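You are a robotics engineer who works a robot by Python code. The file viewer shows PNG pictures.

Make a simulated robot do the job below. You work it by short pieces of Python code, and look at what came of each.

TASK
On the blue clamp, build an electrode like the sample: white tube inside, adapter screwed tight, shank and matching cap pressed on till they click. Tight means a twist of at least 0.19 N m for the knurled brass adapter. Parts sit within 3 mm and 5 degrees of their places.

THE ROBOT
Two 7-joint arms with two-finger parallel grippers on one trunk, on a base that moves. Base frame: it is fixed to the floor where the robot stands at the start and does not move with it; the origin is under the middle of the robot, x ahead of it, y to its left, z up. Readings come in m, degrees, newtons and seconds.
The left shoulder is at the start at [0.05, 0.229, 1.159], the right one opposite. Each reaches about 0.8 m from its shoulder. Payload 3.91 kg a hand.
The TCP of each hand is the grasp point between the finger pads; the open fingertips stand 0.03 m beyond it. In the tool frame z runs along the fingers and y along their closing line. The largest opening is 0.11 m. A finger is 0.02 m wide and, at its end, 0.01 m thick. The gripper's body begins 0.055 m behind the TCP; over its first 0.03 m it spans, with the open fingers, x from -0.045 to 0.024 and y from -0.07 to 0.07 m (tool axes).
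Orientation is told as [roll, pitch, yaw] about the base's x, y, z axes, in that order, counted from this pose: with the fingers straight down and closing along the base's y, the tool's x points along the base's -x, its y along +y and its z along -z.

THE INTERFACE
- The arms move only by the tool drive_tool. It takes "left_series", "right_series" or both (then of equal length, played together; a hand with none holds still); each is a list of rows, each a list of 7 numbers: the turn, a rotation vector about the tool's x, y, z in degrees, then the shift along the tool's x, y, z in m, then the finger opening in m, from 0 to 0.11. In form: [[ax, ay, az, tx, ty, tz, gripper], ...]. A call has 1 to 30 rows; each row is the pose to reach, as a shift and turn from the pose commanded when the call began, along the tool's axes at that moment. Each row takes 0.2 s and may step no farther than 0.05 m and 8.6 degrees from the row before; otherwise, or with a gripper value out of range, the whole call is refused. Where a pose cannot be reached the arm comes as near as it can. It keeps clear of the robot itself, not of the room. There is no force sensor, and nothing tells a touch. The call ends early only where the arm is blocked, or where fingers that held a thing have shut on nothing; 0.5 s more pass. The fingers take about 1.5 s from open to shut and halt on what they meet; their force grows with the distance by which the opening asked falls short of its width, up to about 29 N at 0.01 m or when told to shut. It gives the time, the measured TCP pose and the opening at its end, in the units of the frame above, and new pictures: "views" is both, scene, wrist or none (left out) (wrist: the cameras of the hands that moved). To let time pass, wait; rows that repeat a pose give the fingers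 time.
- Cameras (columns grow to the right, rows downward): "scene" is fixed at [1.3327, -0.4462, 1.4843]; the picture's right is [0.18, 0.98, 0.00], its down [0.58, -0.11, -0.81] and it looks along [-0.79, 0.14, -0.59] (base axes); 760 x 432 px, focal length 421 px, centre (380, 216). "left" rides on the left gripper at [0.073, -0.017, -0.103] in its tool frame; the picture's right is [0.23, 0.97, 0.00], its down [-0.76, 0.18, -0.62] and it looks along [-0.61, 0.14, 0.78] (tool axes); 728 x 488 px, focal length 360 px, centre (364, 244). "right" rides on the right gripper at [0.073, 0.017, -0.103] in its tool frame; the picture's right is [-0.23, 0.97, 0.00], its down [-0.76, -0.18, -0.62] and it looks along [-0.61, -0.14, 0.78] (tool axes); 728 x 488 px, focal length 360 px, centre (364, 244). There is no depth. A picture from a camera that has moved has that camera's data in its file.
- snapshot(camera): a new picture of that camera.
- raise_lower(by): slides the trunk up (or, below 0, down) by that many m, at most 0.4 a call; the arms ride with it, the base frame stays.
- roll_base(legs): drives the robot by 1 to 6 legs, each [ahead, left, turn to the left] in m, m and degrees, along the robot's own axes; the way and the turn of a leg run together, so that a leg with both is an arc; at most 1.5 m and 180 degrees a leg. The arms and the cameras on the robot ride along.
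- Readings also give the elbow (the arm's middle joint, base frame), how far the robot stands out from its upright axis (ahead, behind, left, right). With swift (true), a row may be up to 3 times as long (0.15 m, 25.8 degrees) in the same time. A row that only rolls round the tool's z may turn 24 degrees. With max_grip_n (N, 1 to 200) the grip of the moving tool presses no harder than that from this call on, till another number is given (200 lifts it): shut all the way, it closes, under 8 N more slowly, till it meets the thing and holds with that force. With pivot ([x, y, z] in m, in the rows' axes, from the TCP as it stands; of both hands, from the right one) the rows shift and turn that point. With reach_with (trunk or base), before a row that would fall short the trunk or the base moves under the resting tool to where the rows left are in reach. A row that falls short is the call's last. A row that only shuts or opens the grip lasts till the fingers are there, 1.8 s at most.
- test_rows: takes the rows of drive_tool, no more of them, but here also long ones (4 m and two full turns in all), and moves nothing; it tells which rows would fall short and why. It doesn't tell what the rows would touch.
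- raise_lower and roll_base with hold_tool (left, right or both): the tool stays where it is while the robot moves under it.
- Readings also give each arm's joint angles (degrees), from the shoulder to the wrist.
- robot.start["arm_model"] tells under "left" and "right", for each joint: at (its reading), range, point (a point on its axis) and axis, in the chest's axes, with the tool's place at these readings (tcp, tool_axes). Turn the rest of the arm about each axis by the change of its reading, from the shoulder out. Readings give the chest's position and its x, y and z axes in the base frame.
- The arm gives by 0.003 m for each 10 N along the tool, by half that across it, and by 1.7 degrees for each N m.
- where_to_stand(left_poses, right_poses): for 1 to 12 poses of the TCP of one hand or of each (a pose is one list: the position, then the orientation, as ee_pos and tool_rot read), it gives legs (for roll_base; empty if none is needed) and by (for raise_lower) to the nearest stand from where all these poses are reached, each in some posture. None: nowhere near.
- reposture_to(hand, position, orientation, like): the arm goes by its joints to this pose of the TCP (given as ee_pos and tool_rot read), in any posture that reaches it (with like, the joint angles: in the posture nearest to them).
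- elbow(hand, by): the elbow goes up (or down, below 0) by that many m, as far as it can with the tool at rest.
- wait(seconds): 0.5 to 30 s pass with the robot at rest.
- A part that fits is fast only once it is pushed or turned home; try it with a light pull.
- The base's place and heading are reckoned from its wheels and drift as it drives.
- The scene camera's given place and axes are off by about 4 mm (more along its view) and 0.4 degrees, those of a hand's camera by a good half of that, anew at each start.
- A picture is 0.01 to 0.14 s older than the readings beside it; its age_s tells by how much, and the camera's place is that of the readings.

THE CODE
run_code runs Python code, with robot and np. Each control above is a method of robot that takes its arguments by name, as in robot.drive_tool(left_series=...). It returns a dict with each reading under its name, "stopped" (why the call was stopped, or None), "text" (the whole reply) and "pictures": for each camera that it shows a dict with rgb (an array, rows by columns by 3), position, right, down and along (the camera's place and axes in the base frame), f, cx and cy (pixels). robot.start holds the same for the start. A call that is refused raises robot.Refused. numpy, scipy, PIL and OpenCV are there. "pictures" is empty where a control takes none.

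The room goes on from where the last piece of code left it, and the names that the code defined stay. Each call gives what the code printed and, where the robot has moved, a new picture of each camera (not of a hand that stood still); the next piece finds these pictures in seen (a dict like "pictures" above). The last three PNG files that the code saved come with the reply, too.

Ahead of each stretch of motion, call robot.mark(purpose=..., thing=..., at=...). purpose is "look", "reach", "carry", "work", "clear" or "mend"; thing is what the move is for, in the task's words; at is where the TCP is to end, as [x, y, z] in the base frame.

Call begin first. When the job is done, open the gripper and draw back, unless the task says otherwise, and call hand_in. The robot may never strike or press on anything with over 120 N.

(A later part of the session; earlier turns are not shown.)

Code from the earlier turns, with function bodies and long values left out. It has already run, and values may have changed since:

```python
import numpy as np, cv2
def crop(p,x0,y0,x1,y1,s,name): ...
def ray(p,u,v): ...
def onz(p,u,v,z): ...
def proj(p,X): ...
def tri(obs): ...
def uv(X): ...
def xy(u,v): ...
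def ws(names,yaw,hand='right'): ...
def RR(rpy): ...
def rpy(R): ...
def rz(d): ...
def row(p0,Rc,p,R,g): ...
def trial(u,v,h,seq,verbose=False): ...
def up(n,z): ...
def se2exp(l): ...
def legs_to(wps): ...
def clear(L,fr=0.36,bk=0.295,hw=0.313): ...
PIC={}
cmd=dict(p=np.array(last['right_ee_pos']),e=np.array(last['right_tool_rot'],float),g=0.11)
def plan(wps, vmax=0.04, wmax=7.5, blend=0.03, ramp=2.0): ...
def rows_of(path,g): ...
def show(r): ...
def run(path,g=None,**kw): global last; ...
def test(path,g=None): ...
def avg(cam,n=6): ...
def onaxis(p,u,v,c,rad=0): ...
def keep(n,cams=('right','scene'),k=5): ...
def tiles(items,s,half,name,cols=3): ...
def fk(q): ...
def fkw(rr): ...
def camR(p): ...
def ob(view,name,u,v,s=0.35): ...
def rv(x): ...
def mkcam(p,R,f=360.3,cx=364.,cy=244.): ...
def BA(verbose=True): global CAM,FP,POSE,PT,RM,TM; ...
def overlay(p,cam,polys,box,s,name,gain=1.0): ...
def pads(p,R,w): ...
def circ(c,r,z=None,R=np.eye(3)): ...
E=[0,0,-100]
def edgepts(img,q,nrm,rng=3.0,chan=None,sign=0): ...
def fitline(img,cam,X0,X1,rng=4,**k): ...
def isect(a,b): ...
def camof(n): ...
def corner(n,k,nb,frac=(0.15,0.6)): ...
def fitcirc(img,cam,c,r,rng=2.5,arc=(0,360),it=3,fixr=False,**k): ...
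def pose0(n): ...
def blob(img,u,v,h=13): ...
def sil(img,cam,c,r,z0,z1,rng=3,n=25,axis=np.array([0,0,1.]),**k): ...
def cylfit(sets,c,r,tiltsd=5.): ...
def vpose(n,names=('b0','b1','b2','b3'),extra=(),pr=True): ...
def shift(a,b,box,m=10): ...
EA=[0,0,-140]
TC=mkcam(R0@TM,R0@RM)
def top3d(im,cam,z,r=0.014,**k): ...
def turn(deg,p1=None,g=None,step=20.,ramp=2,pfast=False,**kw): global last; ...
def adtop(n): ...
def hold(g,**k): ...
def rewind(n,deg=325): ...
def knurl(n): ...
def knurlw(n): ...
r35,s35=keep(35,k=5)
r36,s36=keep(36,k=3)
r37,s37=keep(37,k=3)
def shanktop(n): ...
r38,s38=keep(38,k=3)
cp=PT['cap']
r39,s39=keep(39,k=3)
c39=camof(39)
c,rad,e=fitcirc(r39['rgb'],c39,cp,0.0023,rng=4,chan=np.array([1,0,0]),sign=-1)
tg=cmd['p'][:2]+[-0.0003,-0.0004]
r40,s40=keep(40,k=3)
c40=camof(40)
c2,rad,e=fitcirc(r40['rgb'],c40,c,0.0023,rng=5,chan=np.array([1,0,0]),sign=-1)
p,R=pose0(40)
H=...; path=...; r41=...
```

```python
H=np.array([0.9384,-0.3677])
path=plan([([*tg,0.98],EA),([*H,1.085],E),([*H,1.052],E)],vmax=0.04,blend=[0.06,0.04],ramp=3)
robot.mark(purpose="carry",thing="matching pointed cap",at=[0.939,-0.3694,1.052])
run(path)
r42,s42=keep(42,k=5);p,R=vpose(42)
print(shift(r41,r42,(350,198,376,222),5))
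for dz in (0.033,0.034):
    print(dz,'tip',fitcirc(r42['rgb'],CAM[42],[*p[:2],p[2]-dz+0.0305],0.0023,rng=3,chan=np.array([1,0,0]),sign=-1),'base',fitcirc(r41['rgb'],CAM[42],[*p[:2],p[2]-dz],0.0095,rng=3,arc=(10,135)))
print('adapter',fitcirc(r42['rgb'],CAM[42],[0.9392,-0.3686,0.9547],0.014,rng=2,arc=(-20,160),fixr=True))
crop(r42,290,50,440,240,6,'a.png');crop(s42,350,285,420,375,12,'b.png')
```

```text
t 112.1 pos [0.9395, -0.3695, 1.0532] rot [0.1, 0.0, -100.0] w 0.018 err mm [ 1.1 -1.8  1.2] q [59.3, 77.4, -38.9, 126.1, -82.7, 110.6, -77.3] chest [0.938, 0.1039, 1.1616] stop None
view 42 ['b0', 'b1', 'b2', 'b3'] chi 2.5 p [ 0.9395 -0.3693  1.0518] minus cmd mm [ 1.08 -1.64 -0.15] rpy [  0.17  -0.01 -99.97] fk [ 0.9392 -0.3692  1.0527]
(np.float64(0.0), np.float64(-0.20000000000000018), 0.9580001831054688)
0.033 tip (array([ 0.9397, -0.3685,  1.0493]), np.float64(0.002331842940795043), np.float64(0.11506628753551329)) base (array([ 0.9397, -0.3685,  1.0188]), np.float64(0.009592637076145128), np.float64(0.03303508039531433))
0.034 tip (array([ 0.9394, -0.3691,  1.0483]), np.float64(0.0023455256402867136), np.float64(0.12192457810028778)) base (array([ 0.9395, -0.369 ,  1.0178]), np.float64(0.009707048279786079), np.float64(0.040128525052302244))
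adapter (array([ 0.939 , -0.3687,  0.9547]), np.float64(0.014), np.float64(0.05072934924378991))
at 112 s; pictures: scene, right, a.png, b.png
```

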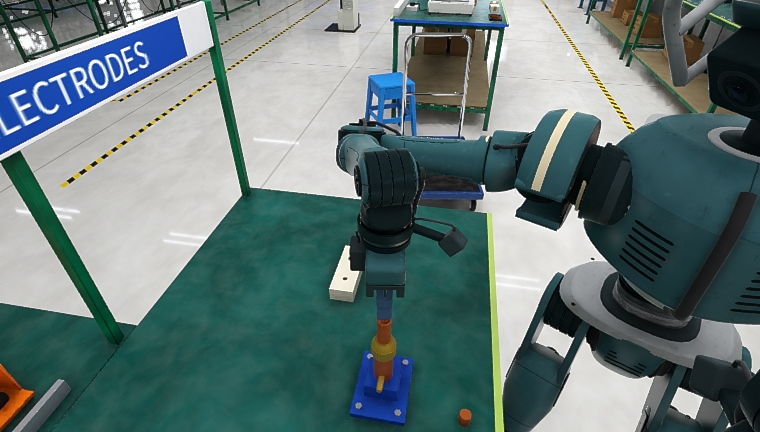

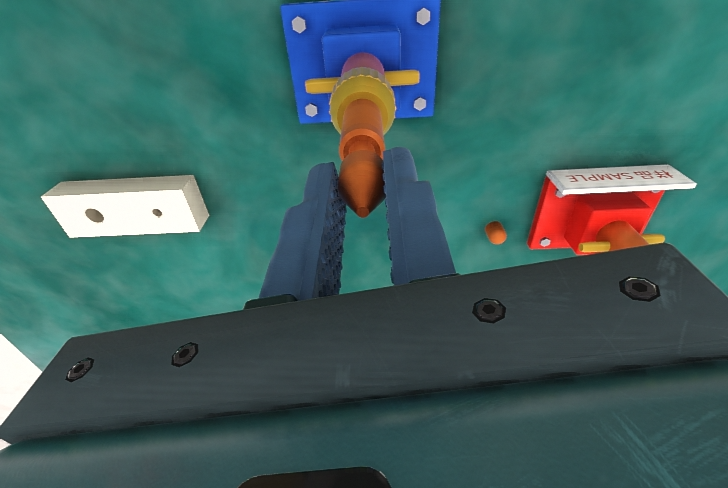

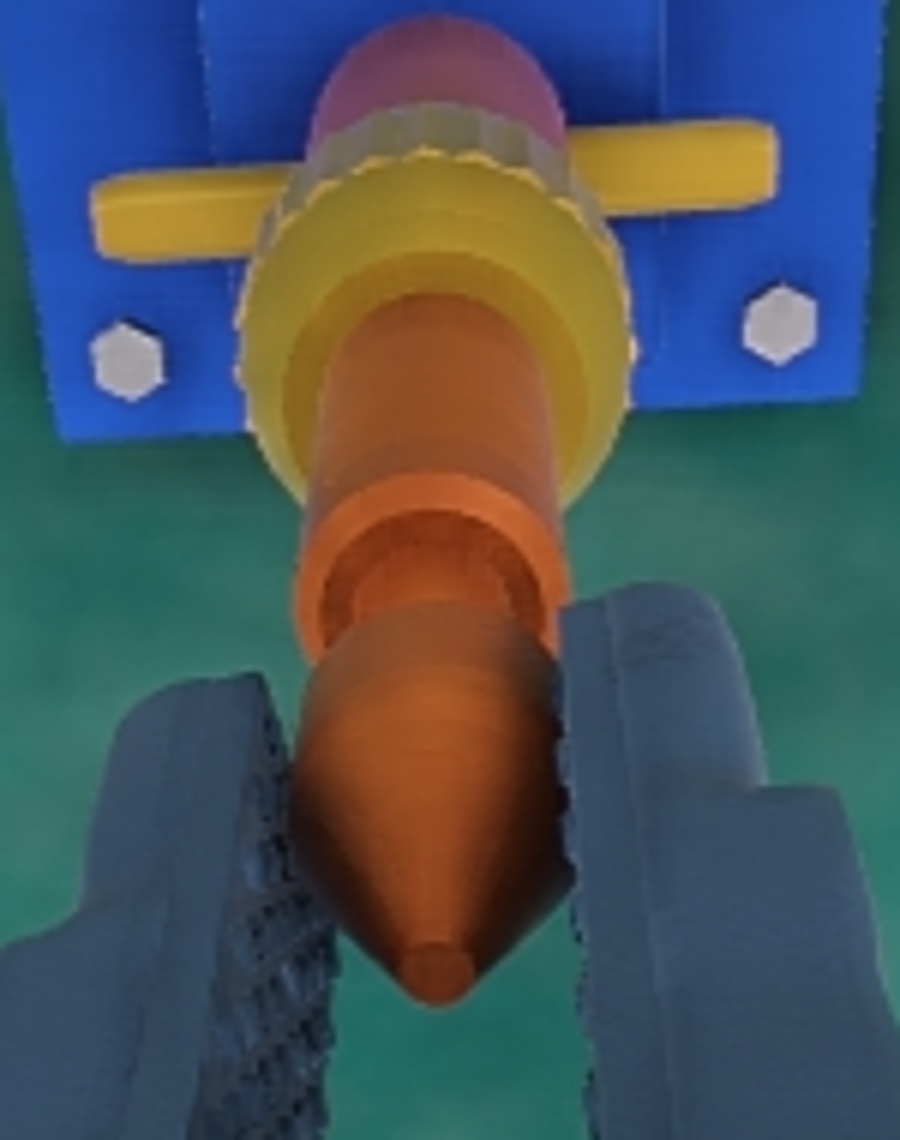

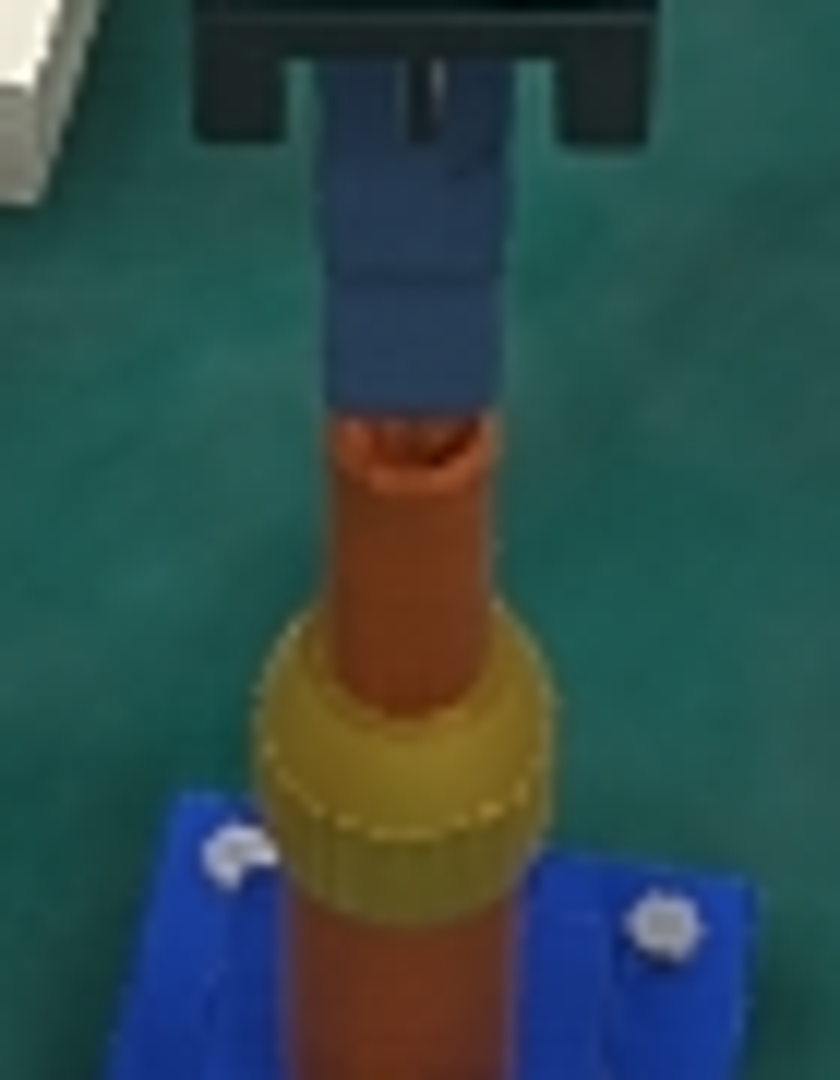

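```python
H=cmd['p'][:2]+[-0.0005,-0.0001]
robot.mark(purpose="carry",thing="matching pointed cap",at=[0.939,-0.3694,1.033])
run([np.r_[H,z,E] for z in (1.05,1.0475,1.045,1.0425,1.04,1.0375,1.035,1.033)])
r43,s43=keep(43,k=3);p,R=vpose(43)
print(shift(r42,r43,(350,198,376,222),15))
tiles([(r42,363,170),(r43,363,170)],5,70,'a.png')
```

```text
t 113.9 pos [0.9388, -0.3678, 1.0354] rot [0.1, -0.1, -99.9] w 0.018 err mm [0.9 0.  2.4] q [56.3, 79.1, -40.0, 127.1, -84.7, 106.8, -78.4] chest [0.9382, 0.1041, 1.1616] stop None
view 43 ['b0', 'b1', 'b2', 'b3'] chi 3.6 p [ 0.9383 -0.3696  1.0335] minus cmd mm [ 0.44 -1.79  0.51] rpy [  0.23  -0.03 -99.97] fk [ 0.9383 -0.3692  1.0344]
(np.float64(0.0), np.float64(0.0), 0.9929296374320984)
at 114 s; pictures: scene, right, a.png
```

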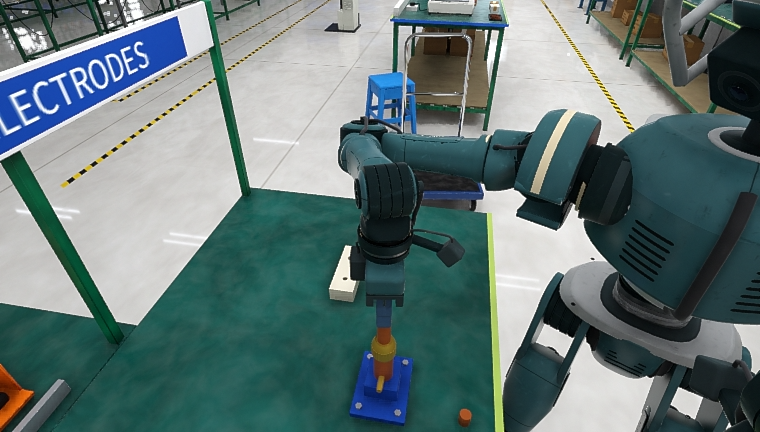

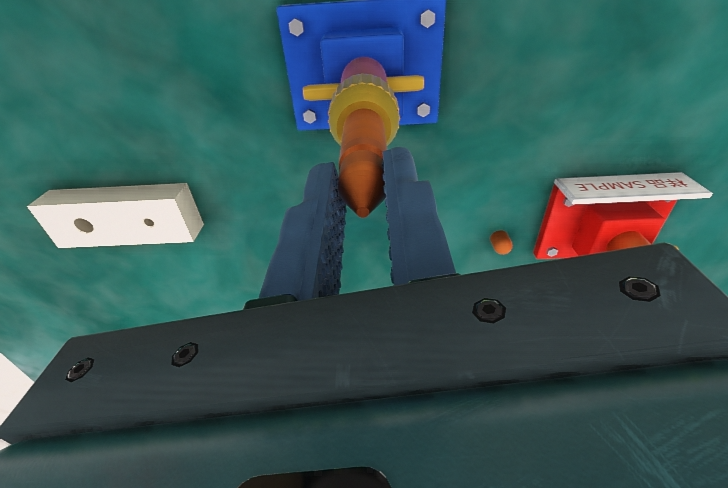

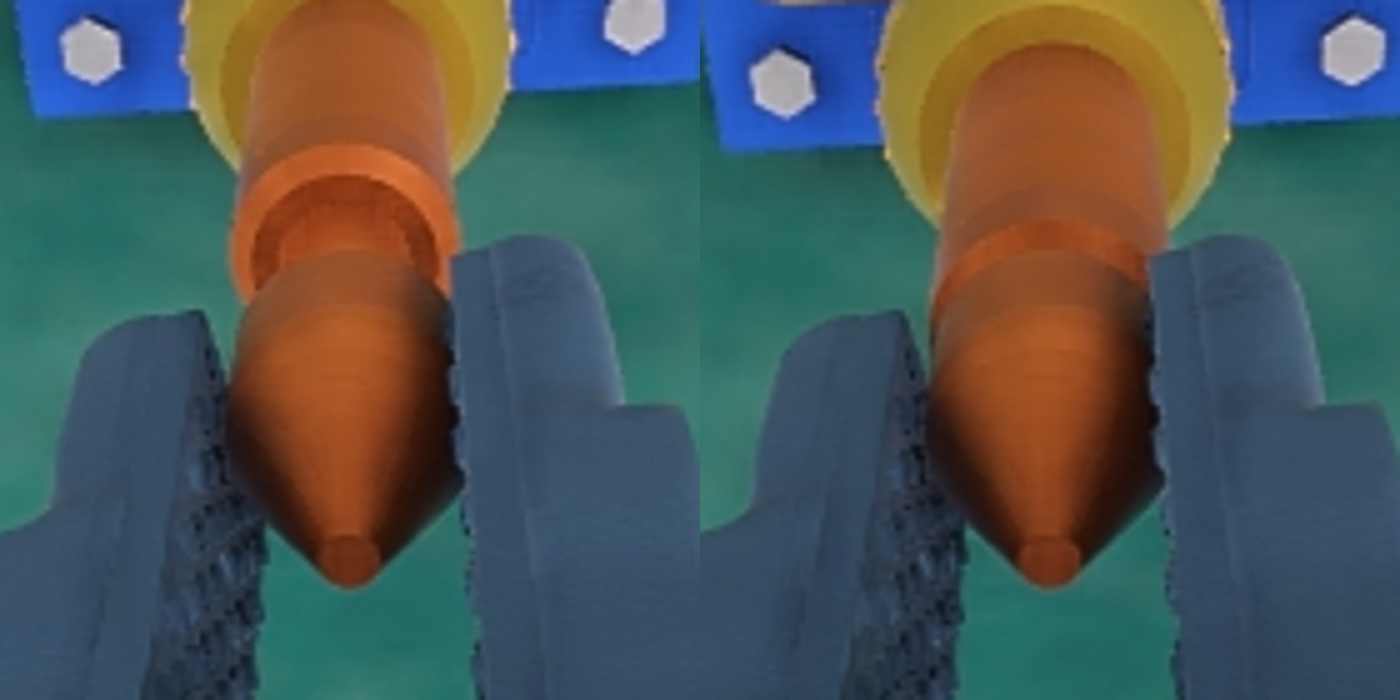

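```python
H=H+[0.0003,0]
robot.mark(purpose="work",thing="matching pointed cap",at=[0.939,-0.3694,1.032])
run([np.r_[H,z,E] for z in (1.031,1.029,1.027,1.025,1.0235,1.0225)])
r44,s44=keep(44,k=3);p,R=vpose(44);sh=shift(r43,r44,(350,198,376,222),15);print(sh)
if abs(sh[1])<1.5:
    zt_=p[2]+0.003
    run([np.r_[H,z,E] for z in (1.0265,1.0305,zt_-0.0015,zt_)])
    r45,s45=keep(45,k=3);vpose(45);print(shift(r44,r45,(350,198,376,222),15),shift(r44,r45,(335,80,392,145),5),shift(s44,s45,(366,290,404,330),5))
    tiles([(r43,363,160),(r44,363,160),(r45,363,160)],3,75,'a.png')
```

```text
t 115.3 pos [0.9388, -0.3685, 1.0293] rot [0.4, -0.3, -99.9] w 0.018 err mm [ 0.6 -0.7  6.8] q [55.5, 79.4, -40.3, 127.4, -85.6, 105.7, -78.5] chest [0.9387, 0.1054, 1.1626] stop None
view 44 ['b0', 'b1', 'b2', 'b3'] chi 2.2 p [ 0.9389 -0.369   1.0293] minus cmd mm [ 0.68 -1.25  6.77] rpy [  0.42  -0.31 -99.95] fk [ 0.9394 -0.3686  1.0308]
(np.float64(0.40000000000000036), np.float64(6.600000000000001), 0.9938899874687195)
at 115 s; pictures: scene, right
```

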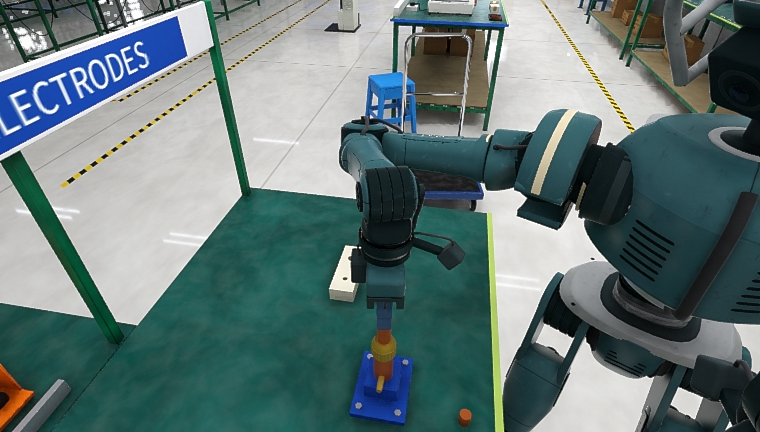

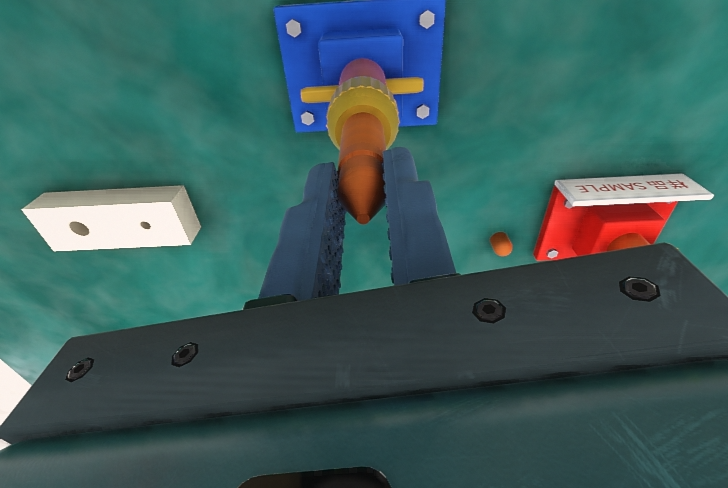

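```python
def captop(n):
    im=PIC[n]['pics']['right'];sh=shift(r43,im,(350,198,376,222),30);t0=onz(TC,363+sh[0],212.2+sh[1],0.0)
    c,rad,e=fitcirc(im['rgb'],TC,t0,0.0023,rng=2);q=proj(TC,c)
    a,ra,e2=fitcirc(im['rgb'],CAM[n],[0.9392,-0.3686,0.9547],0.014,rng=2,arc=(0,135),fixr=True)
    print(n,'px',q,'rad',round(rad*1000,3),'tip on axis',onaxis(CAM[n],*q,a),'adapter',a)
captop(43);captop(44)
robot.mark(purpose="work",thing="matching pointed cap",at=[0.939,-0.369,1.032])
run([np.r_[H,z,E] for z in (1.0255,1.0285,1.031,1.0322)])
r45,s45=keep(45,k=3);vpose(45);captop(45);print(shift(r44,r45,(350,204,376,228),15),shift(r44,r45,(335,80,392,145),5),shift(s44,s45,(366,290,404,330),5))
tiles([(r43,363,170),(r44,363,170),(r45,363,170)],4,62,'a.png')
```

```text
43 px [362.9116 212.2786] rad 2.139 tip on axis [ 0.9387 -0.3685  1.0309] adapter [ 0.939  -0.3686  0.9547]
44 px [363.2369 218.9985] rad 2.202 tip on axis [ 0.9391 -0.3686  1.0296] adapter [ 0.9391 -0.3686  0.9547]
t 116.4 pos [0.9381, -0.3689, 1.0316] rot [0.1, 0.1, -99.9] w 0.018 err mm [-0.1 -1.1 -0.6] q [56.0, 79.0, -40.0, 127.2, -84.9, 106.6, -78.3] chest [0.9392, 0.1029, 1.1605] stop None
view 45 ['b0', 'b1', 'b2', 'b3'] chi 1.0 p [ 0.9386 -0.3695  1.0317] minus cmd mm [ 0.44 -1.69 -0.46] rpy [  0.18   0.04 -99.96] fk [ 0.94   -0.3699  1.0316]
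45 px [363.2538 219.2392] rad 2.212 tip on axis [ 0.939  -0.3687  1.0328] adapter [ 0.939  -0.3687  0.9547]
(np.float64(-0.1999999999999993), np.float64(0.1999999999999993), 0.9973672032356262) (np.float64(1.0), np.float64(-1.2000000000000002), 0.9554950594902039) (np.float64(-0.40000000000000036), np.float64(-1.2000000000000002), 0.9634293913841248)
at 116 s; pictures: scene, a.png
```

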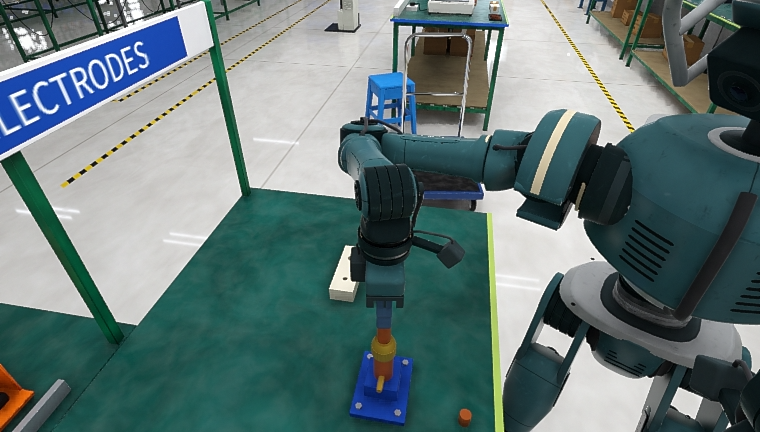

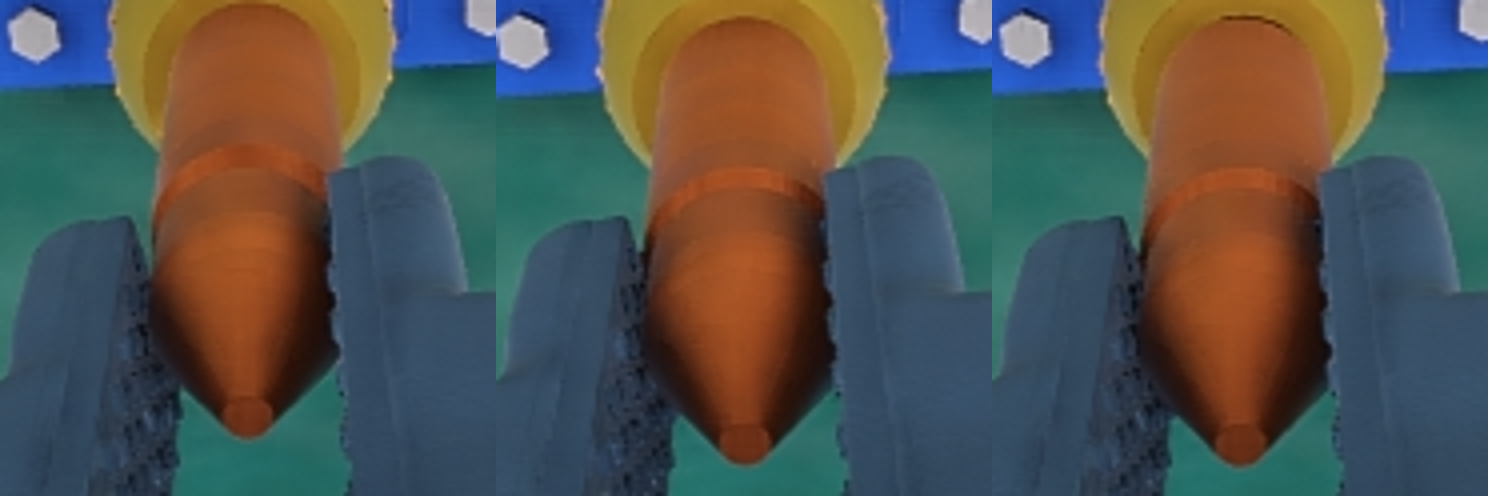

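```python
for n in (36,37,38,42,43,44,45):
    im=PIC[n]['pics']['right'];cam=CAM[n]
    a,_,_=fitcirc(im['rgb'],cam,[0.9391,-0.3686,0.9547],0.014,rng=2,arc=(15,125),fixr=True)
    b,_,e1=fitcirc(im['rgb'],cam,[*a[:2],0.9547+(0.002 if n==45 else 0)],0.0105,rng=2,arc=(15,125),fixr=True,chan=np.array([0,1,0.]),sign=1)
    z=0.9965+(0.003 if n==45 else 0)
    c,_,e2=fitcirc(im['rgb'],cam,[*a[:2],z],0.0105,rng=2.5,arc=(25,115),fixr=True,chan=np.array([1,0,0.]),sign=-1)
    print(n,'base z',round(onaxis(cam,*proj(cam,b),a)[2],4),'ring z',round(onaxis(cam,*proj(cam,c),a)[2],4),round(e1,3),round(e2,3))
tiles([(r44,363,140),(r45,363,140)],8,42,'a.png')
tiles([(s39,384,335),(s42,384,335),(s44,384,335),(s45,384,335)],12,26,'b.png',cols=2)
print('scene shank top',onaxis(CAM['s'],350+411/12,295+245/12,[0.9391,-0.3686]))
```

```text
36 base z 0.9548 ring z 0.9976 0.045 0.037
37 base z 0.9547 ring z 0.9973 0.041 0.033
38 base z 0.9547 ring z 0.9973 0.042 0.036
42 base z 0.9546 ring z 0.9973 0.057 0.049
43 base z 0.9548 ring z 0.9972 0.048 0.088
44 base z 0.9548 ring z 0.9973 0.052 0.069
45 base z 0.9568 ring z 1.0004 0.124 0.111
scene shank top [ 0.9391 -0.3688  1.0082]
at 116 s; pictures: a.png, b.png
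```

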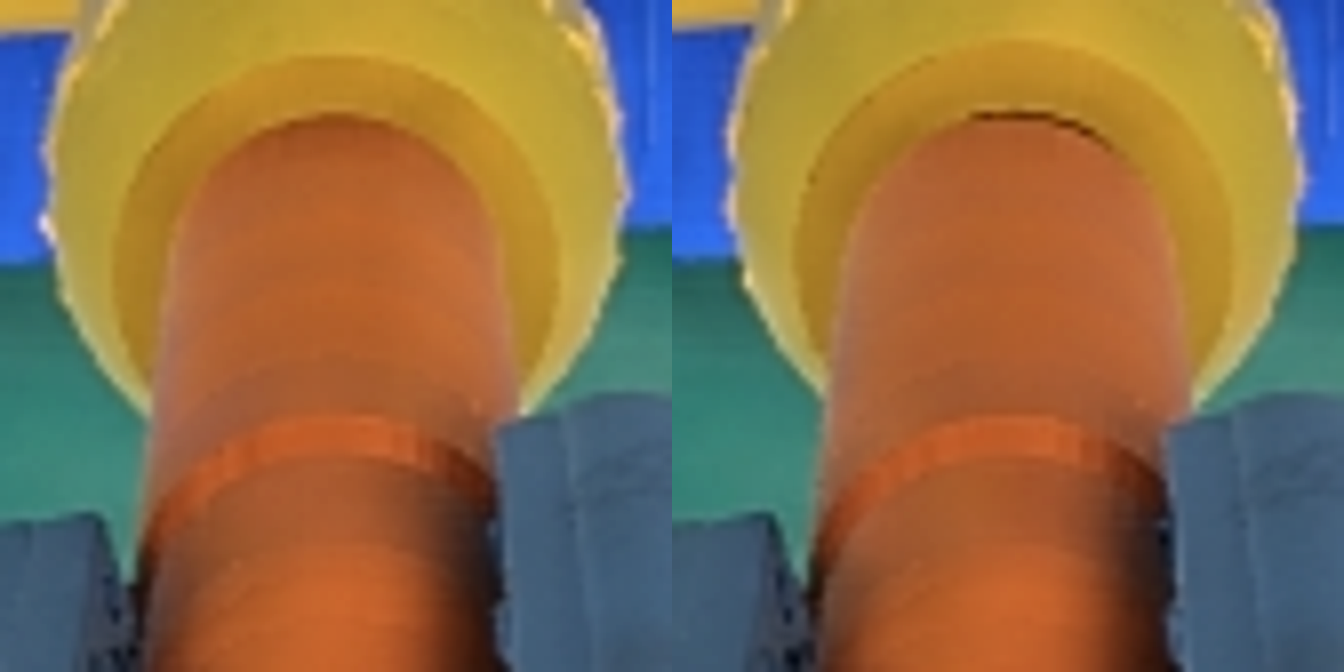

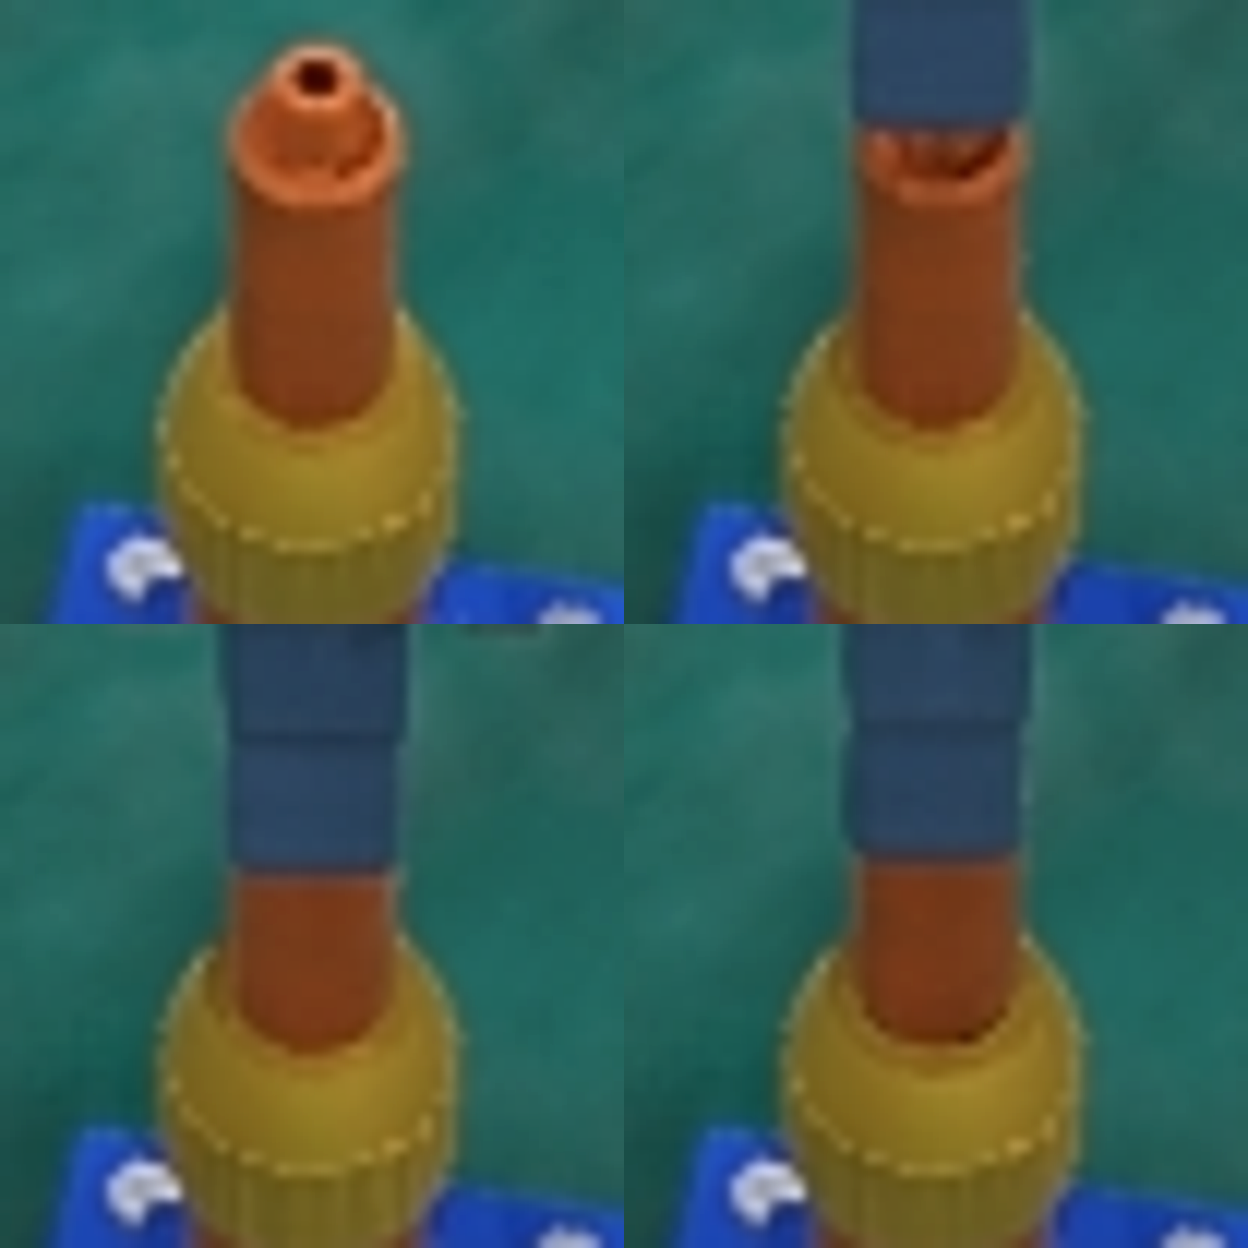

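```python
def ringz(n,dz=0):
    im=PIC[n]['pics']['right'];cam=CAM[n]
    a,_,_=fitcirc(im['rgb'],cam,[0.9391,-0.3686,0.9547],0.014,rng=2,arc=(15,125),fixr=True)
    c,_,e2=fitcirc(im['rgb'],cam,[*a[:2],0.997+dz],0.0105,rng=2.5,arc=(25,115),fixr=True,chan=np.array([1,0,0.]),sign=-1)
    z=onaxis(cam,*proj(cam,c),a)[2];print(n,'ring z',round(z,4),'(seated 0.9973)',round(e2,3));return z
H=np.array([0.9383,-0.3676])
robot.mark(purpose="mend",thing="shank with cap",at=[0.939,-0.369,1.029])
run([np.r_[H,z,E] for z in (1.036,1.042,1.047,1.0495,1.048,1.045,1.042,1.039,1.036,1.033,1.0305,1.028,1.0255,1.023,1.021,1.0195,1.0185)])
r46,s46=keep(46,k=3);vpose(46);captop(46);ringz(46);print(shift(r44,r46,(350,204,376,228),15))
tiles([(r44,363,170),(r46,363,170)],5,66,'a.png')
tiles([(s44,384,335),(s46,384,335)],12,26,'b.png',cols=2)
```

```text
t 120.0 pos [0.938, -0.3688, 1.0295] rot [0.4, -0.4, -100.0] w 0.018 err mm [-0.3 -1.2 11. ] q [55.0, 79.4, -40.0, 127.6, -85.8, 105.6, -78.4] chest [0.9385, 0.105, 1.1623] stop None
view 46 ['b0', 'b1', 'b2', 'b3'] chi 2.4 p [ 0.9389 -0.369   1.0285] minus cmd mm [ 0.56 -1.45  9.97] rpy [   0.44   -0.42 -100.04] fk [ 0.9391 -0.3685  1.0295]
46 px [363.3988 220.7579] rad 2.228 tip on axis [ 0.939  -0.3687  1.0297] adapter [ 0.9391 -0.3688  0.9547]
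46 ring z 0.9974 (seated 0.9973) 0.083
(np.float64(0.0), np.float64(1.6000000000000014), 0.9960557818412781)
at 120 s; pictures: scene, right, a.png, b.png
```

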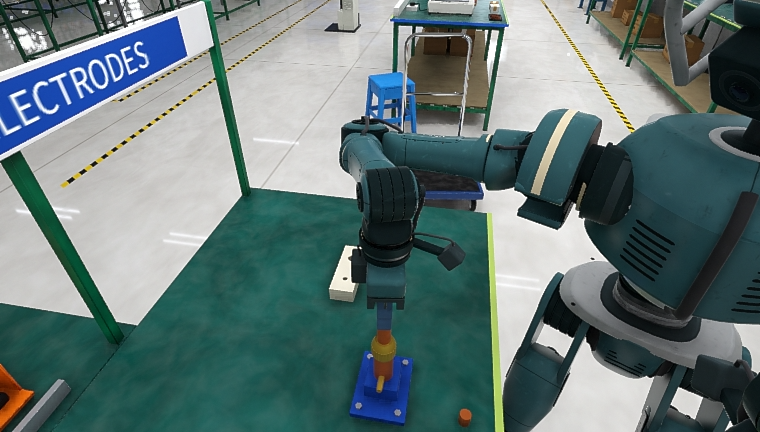

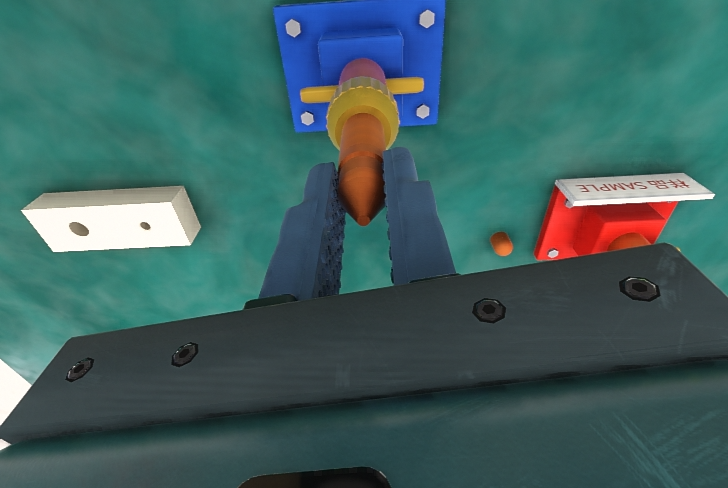

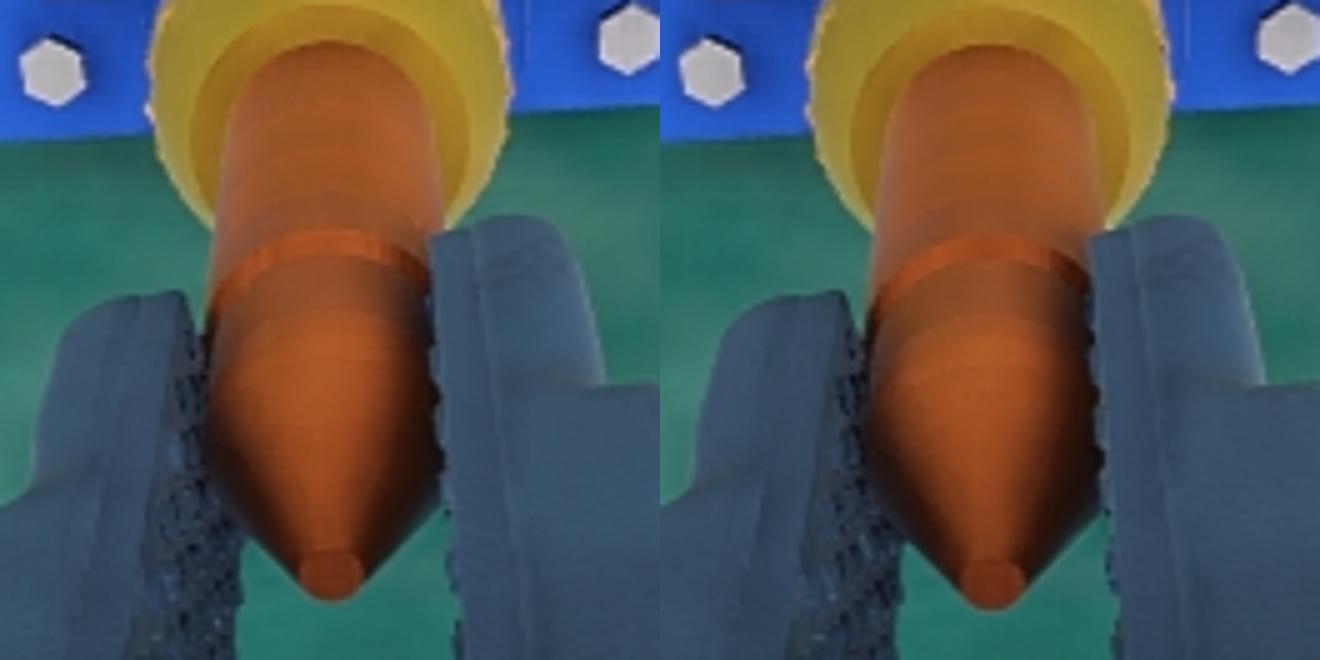

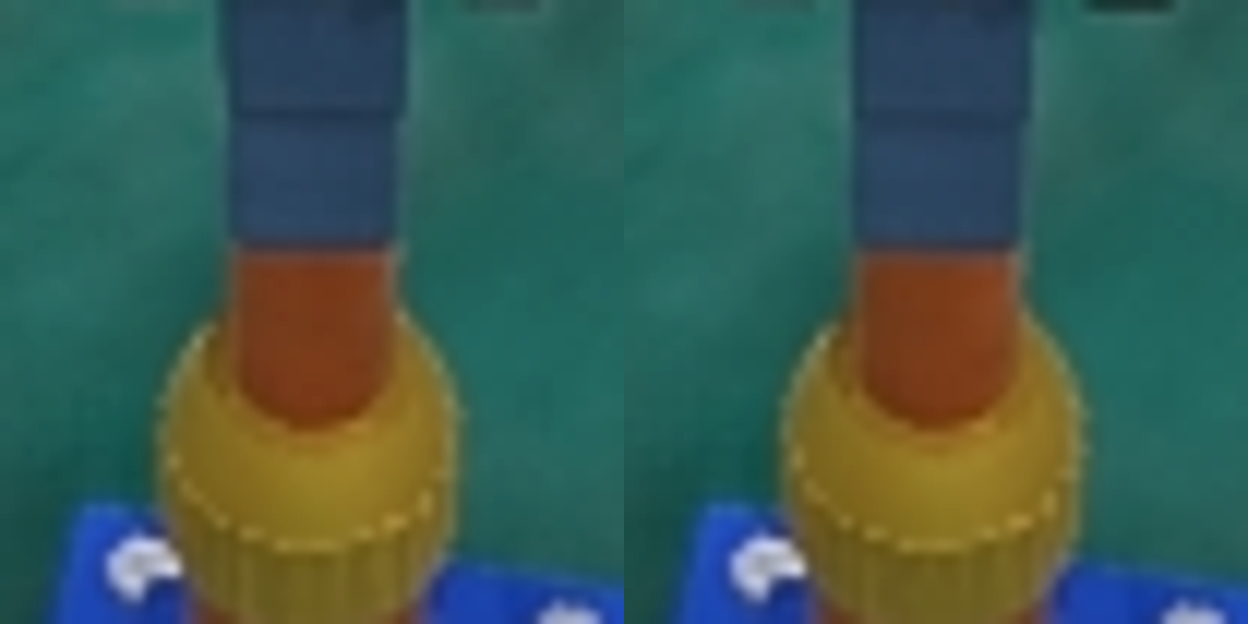

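```python
robot.mark(purpose="work",thing="shank with cap",at=[0.939,-0.369,1.03])
run([np.r_[H,z,E] for z in (1.022,1.025,1.0275,1.029,1.0299)])
r47,s47=keep(47,k=4);vpose(47);captop(47);ringz(47);print(shift(r46,r47,(350,206,376,230),15),shift(r46,r47,(335,80,392,125),5),shift(s46,s47,(366,290,404,330),5))
tiles([(r46,363,160),(r47,363,160)],5,70,'a.png')
```

```text
t 121.3 pos [0.938, -0.369, 1.0295] rot [0.3, -0.2, -99.9] w 0.018 err mm [-0.3 -1.4 -0.4] q [55.2, 79.3, -39.9, 127.6, -85.4, 106.0, -78.3] chest [0.939, 0.1041, 1.1608] stop None
view 47 ['b0', 'b1', 'b2', 'b3'] chi 2.2 p [ 0.9387 -0.3691  1.0284] minus cmd mm [ 0.35 -1.54 -1.49] rpy [  0.31  -0.13 -99.95] fk [ 0.9392 -0.3681  1.0284]
47 px [363.2275 220.6733] rad 2.217 tip on axis [ 0.9389 -0.3687  1.0298] adapter [ 0.9389 -0.3687  0.9547]
47 ring z 0.9974 (seated 0.9973) 0.093
(np.float64(-0.1999999999999993), np.float64(0.0), 0.9978625178337097) (np.float64(0.5999999999999996), np.float64(0.40000000000000036), 0.9705042243003845) (np.float64(-0.20000000000000018), np.float64(0.0), 0.9600944519042969)
at 121 s; pictures: scene, a.png
```

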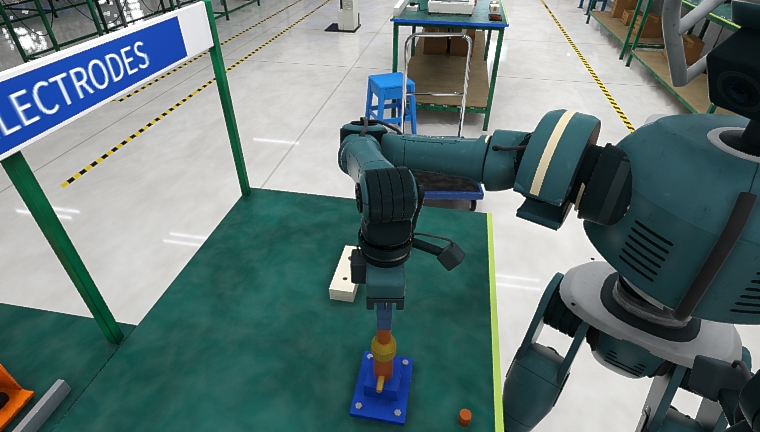

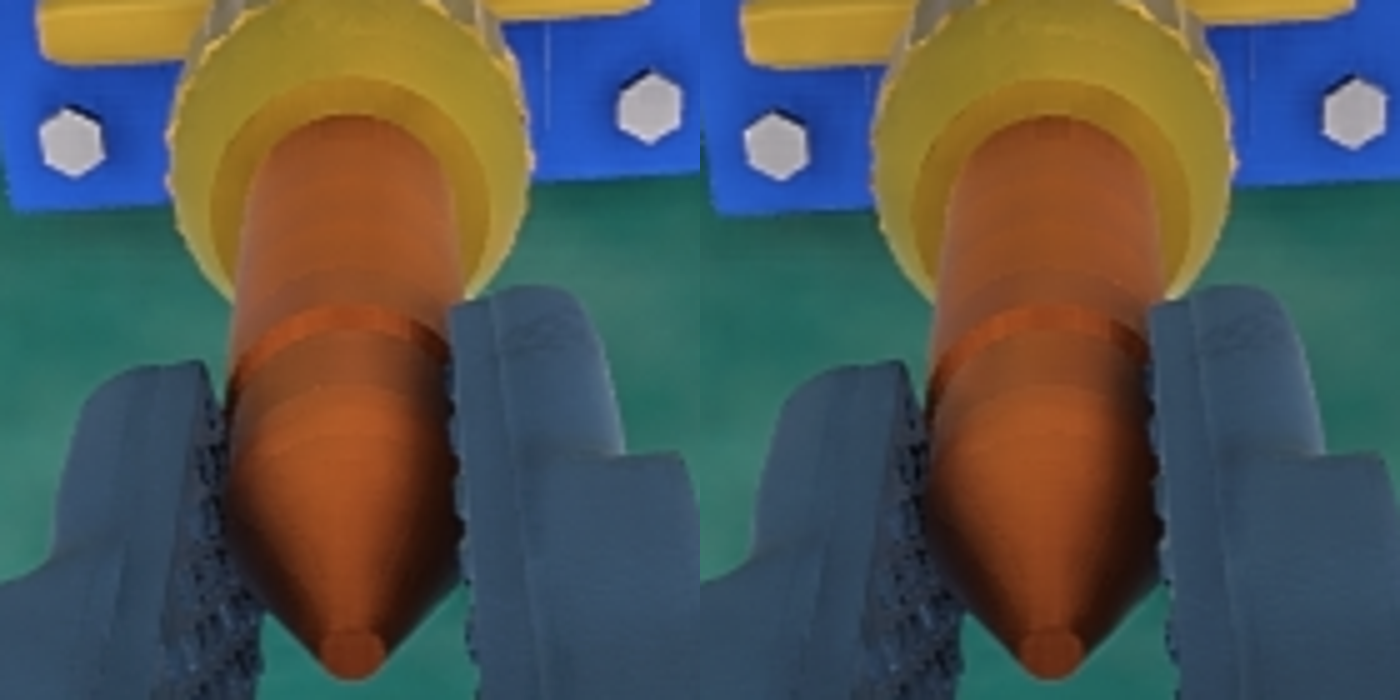

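```python
for n in (36,37,38,42,43,44,45,46,47):
    im=PIC[n]['pics']['right'];cam=CAM[n];rt=cam['right'][:2]
    a,_,_=fitcirc(im['rgb'],cam,[0.9391,-0.3686,0.9547],0.014,rng=2,arc=(15,125) if n<40 else (-15,150),fixr=True)
    b,rb,e1=fitcirc(im['rgb'],cam,[*a[:2],0.9547+(0.003 if n==45 else 0)],0.0105,rng=2,arc=(10,130) if n<40 else (-10,145),chan=np.array([0,1,0.]),sign=1)
    c,rc,e2=fitcirc(im['rgb'],cam,[*a[:2],0.9973+(0.003 if n==45 else 0)],0.0105,rng=2,arc=(20,115),fixr=True,chan=np.array([1,0,0.]),sign=-1)
    p,R=POSE[n];ax_=p+R[:,2]*(p[2]-0.955)
    print(n,'side offset mm: base',round((b-a)[:2]@rt*1000,2),'ring',round((c-a)[:2]@rt*1000,2),' hand axis at base',round((ax_-a)[:2]@rt*1000,2),'at ring',round((p+R[:,2]*(p[2]-0.997)-a)[:2]@rt*1000,2), 'z lag',round((p-PIC[n]['cmd']['p'])[2]*1000,2))
```

```text
36 side offset mm: base 0.25 ring -0.0  hand axis at base 0.17 at ring 0.16 z lag 0.03
37 side offset mm: base 0.09 ring -0.07  hand axis at base 0.2 at ring 0.03 z lag 9.54
38 side offset mm: base 0.01 ring 0.02  hand axis at base 0.2 at ring 0.11 z lag -3.3
42 side offset mm: base 0.1 ring -0.02  hand axis at base 0.97 at ring 0.85 z lag -0.15
43 side offset mm: base 0.17 ring 0.05  hand axis at base 0.15 at ring -0.02 z lag 0.51
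44 side offset mm: base 0.17 ring 0.07  hand axis at base 0.58 at ring 0.22 z lag 6.77
45 side offset mm: base 0.15 ring 0.5  hand axis at base 0.2 at ring 0.08 z lag -0.46
46 side offset mm: base 0.17 ring 0.77  hand axis at base 0.56 at ring 0.18 z lag 9.97
47 side offset mm: base 0.15 ring 0.39  hand axis at base 0.38 at ring 0.14 z lag -1.49
at 121 s; pictures: none, as the robot has not moved
```

```python
run([np.r_[H,z,E] for z in (1.0302,1.0305)])
r48,s48=keep(48,k=4);vpose(48);captop(48);ringz(48);print(shift(r47,r48,(350,206,376,230),15),shift(r47,r48,(335,80,392,125),5),shift(s47,s48,(366,290,404,330),5))
```

```text
t 121.8 pos [0.9386, -0.368, 1.0317] rot [0.2, 0.0, -99.9] w 0.018 err mm [ 0.3 -0.4  1.2] q [55.4, 79.3, -39.7, 127.4, -85.1, 106.3, -78.4] chest [0.939, 0.1044, 1.161] stop None
view 48 ['b0', 'b1', 'b2', 'b3'] chi 3.1 p [ 0.9384 -0.3688  1.0303] minus cmd mm [ 0.11 -1.25 -0.24] rpy [  0.24  -0.02 -99.92] fk [ 0.9388 -0.3684  1.0307]
48 px [363.1876 220.6259] rad 2.224 tip on axis [ 0.9386 -0.3684  1.0316] adapter [ 0.939  -0.3686  0.9547]
48 ring z 0.999 (seated 0.9973) 0.076
(np.float64(0.0), np.float64(0.0), 0.9991210699081421) (np.float64(1.0), np.float64(-0.5999999999999996), 0.9648804068565369) (np.float64(0.0), np.float64(-1.2000000000000002), 0.9455307722091675)
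at 122 s; pictures: scene
```

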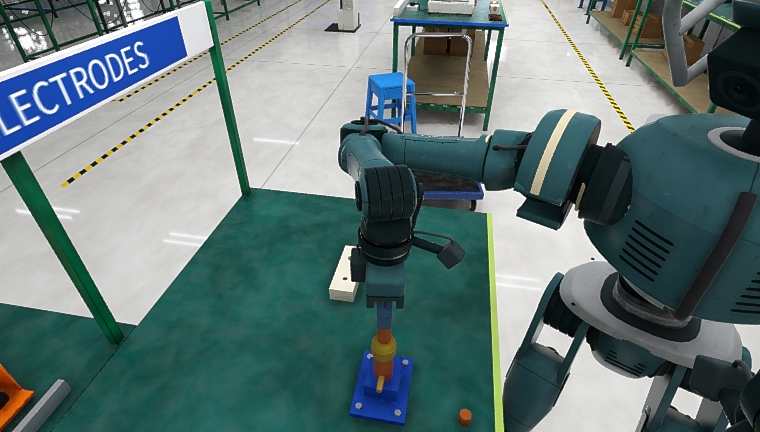

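```python
robot.mark(purpose="mend",thing="shank with cap",at=[0.939,-0.369,1.077])
path=plan([([*H,1.077],E)],vmax=0.012);test(path);run(path)
r49,s49=keep(49,k=5);p,R=vpose(49);print(shift(r48,r49,(350,206,376,230),15),shift(r48,r49,(345,145,380,170),8))
crop(r49,290,40,440,240,6,'a.png');crop(s49,350,280,420,370,12,'b.png')
tiles([(s35,384,328),(s49,384,328)],14,22,'c.png')
```

```text
6 every row is in reach
t 123.5 pos [0.9393, -0.3689, 1.0767] rot [0.2, 0.0, -99.9] w 0.018 err mm [ 1.  -1.3 -0.3] q [68.0, 76.5, -42.5, 124.4, -79.0, 114.0, -76.4] chest [0.939, 0.1053, 1.1579] stop None
view 49 ['b0', 'b1', 'b2', 'b3'] chi 2.8 p [ 0.9385 -0.369   1.0762] minus cmd mm [ 0.18 -1.38 -0.83] rpy [  0.25   0.01 -99.95] fk [ 0.9399 -0.3676  1.0762]
(np.float64(0.0), np.float64(0.0), 0.994082510471344) (np.float64(0.40000000000000036), np.float64(0.0), 0.9612544775009155)
at 123 s; pictures: scene, right, a.png, b.png, c.png
```

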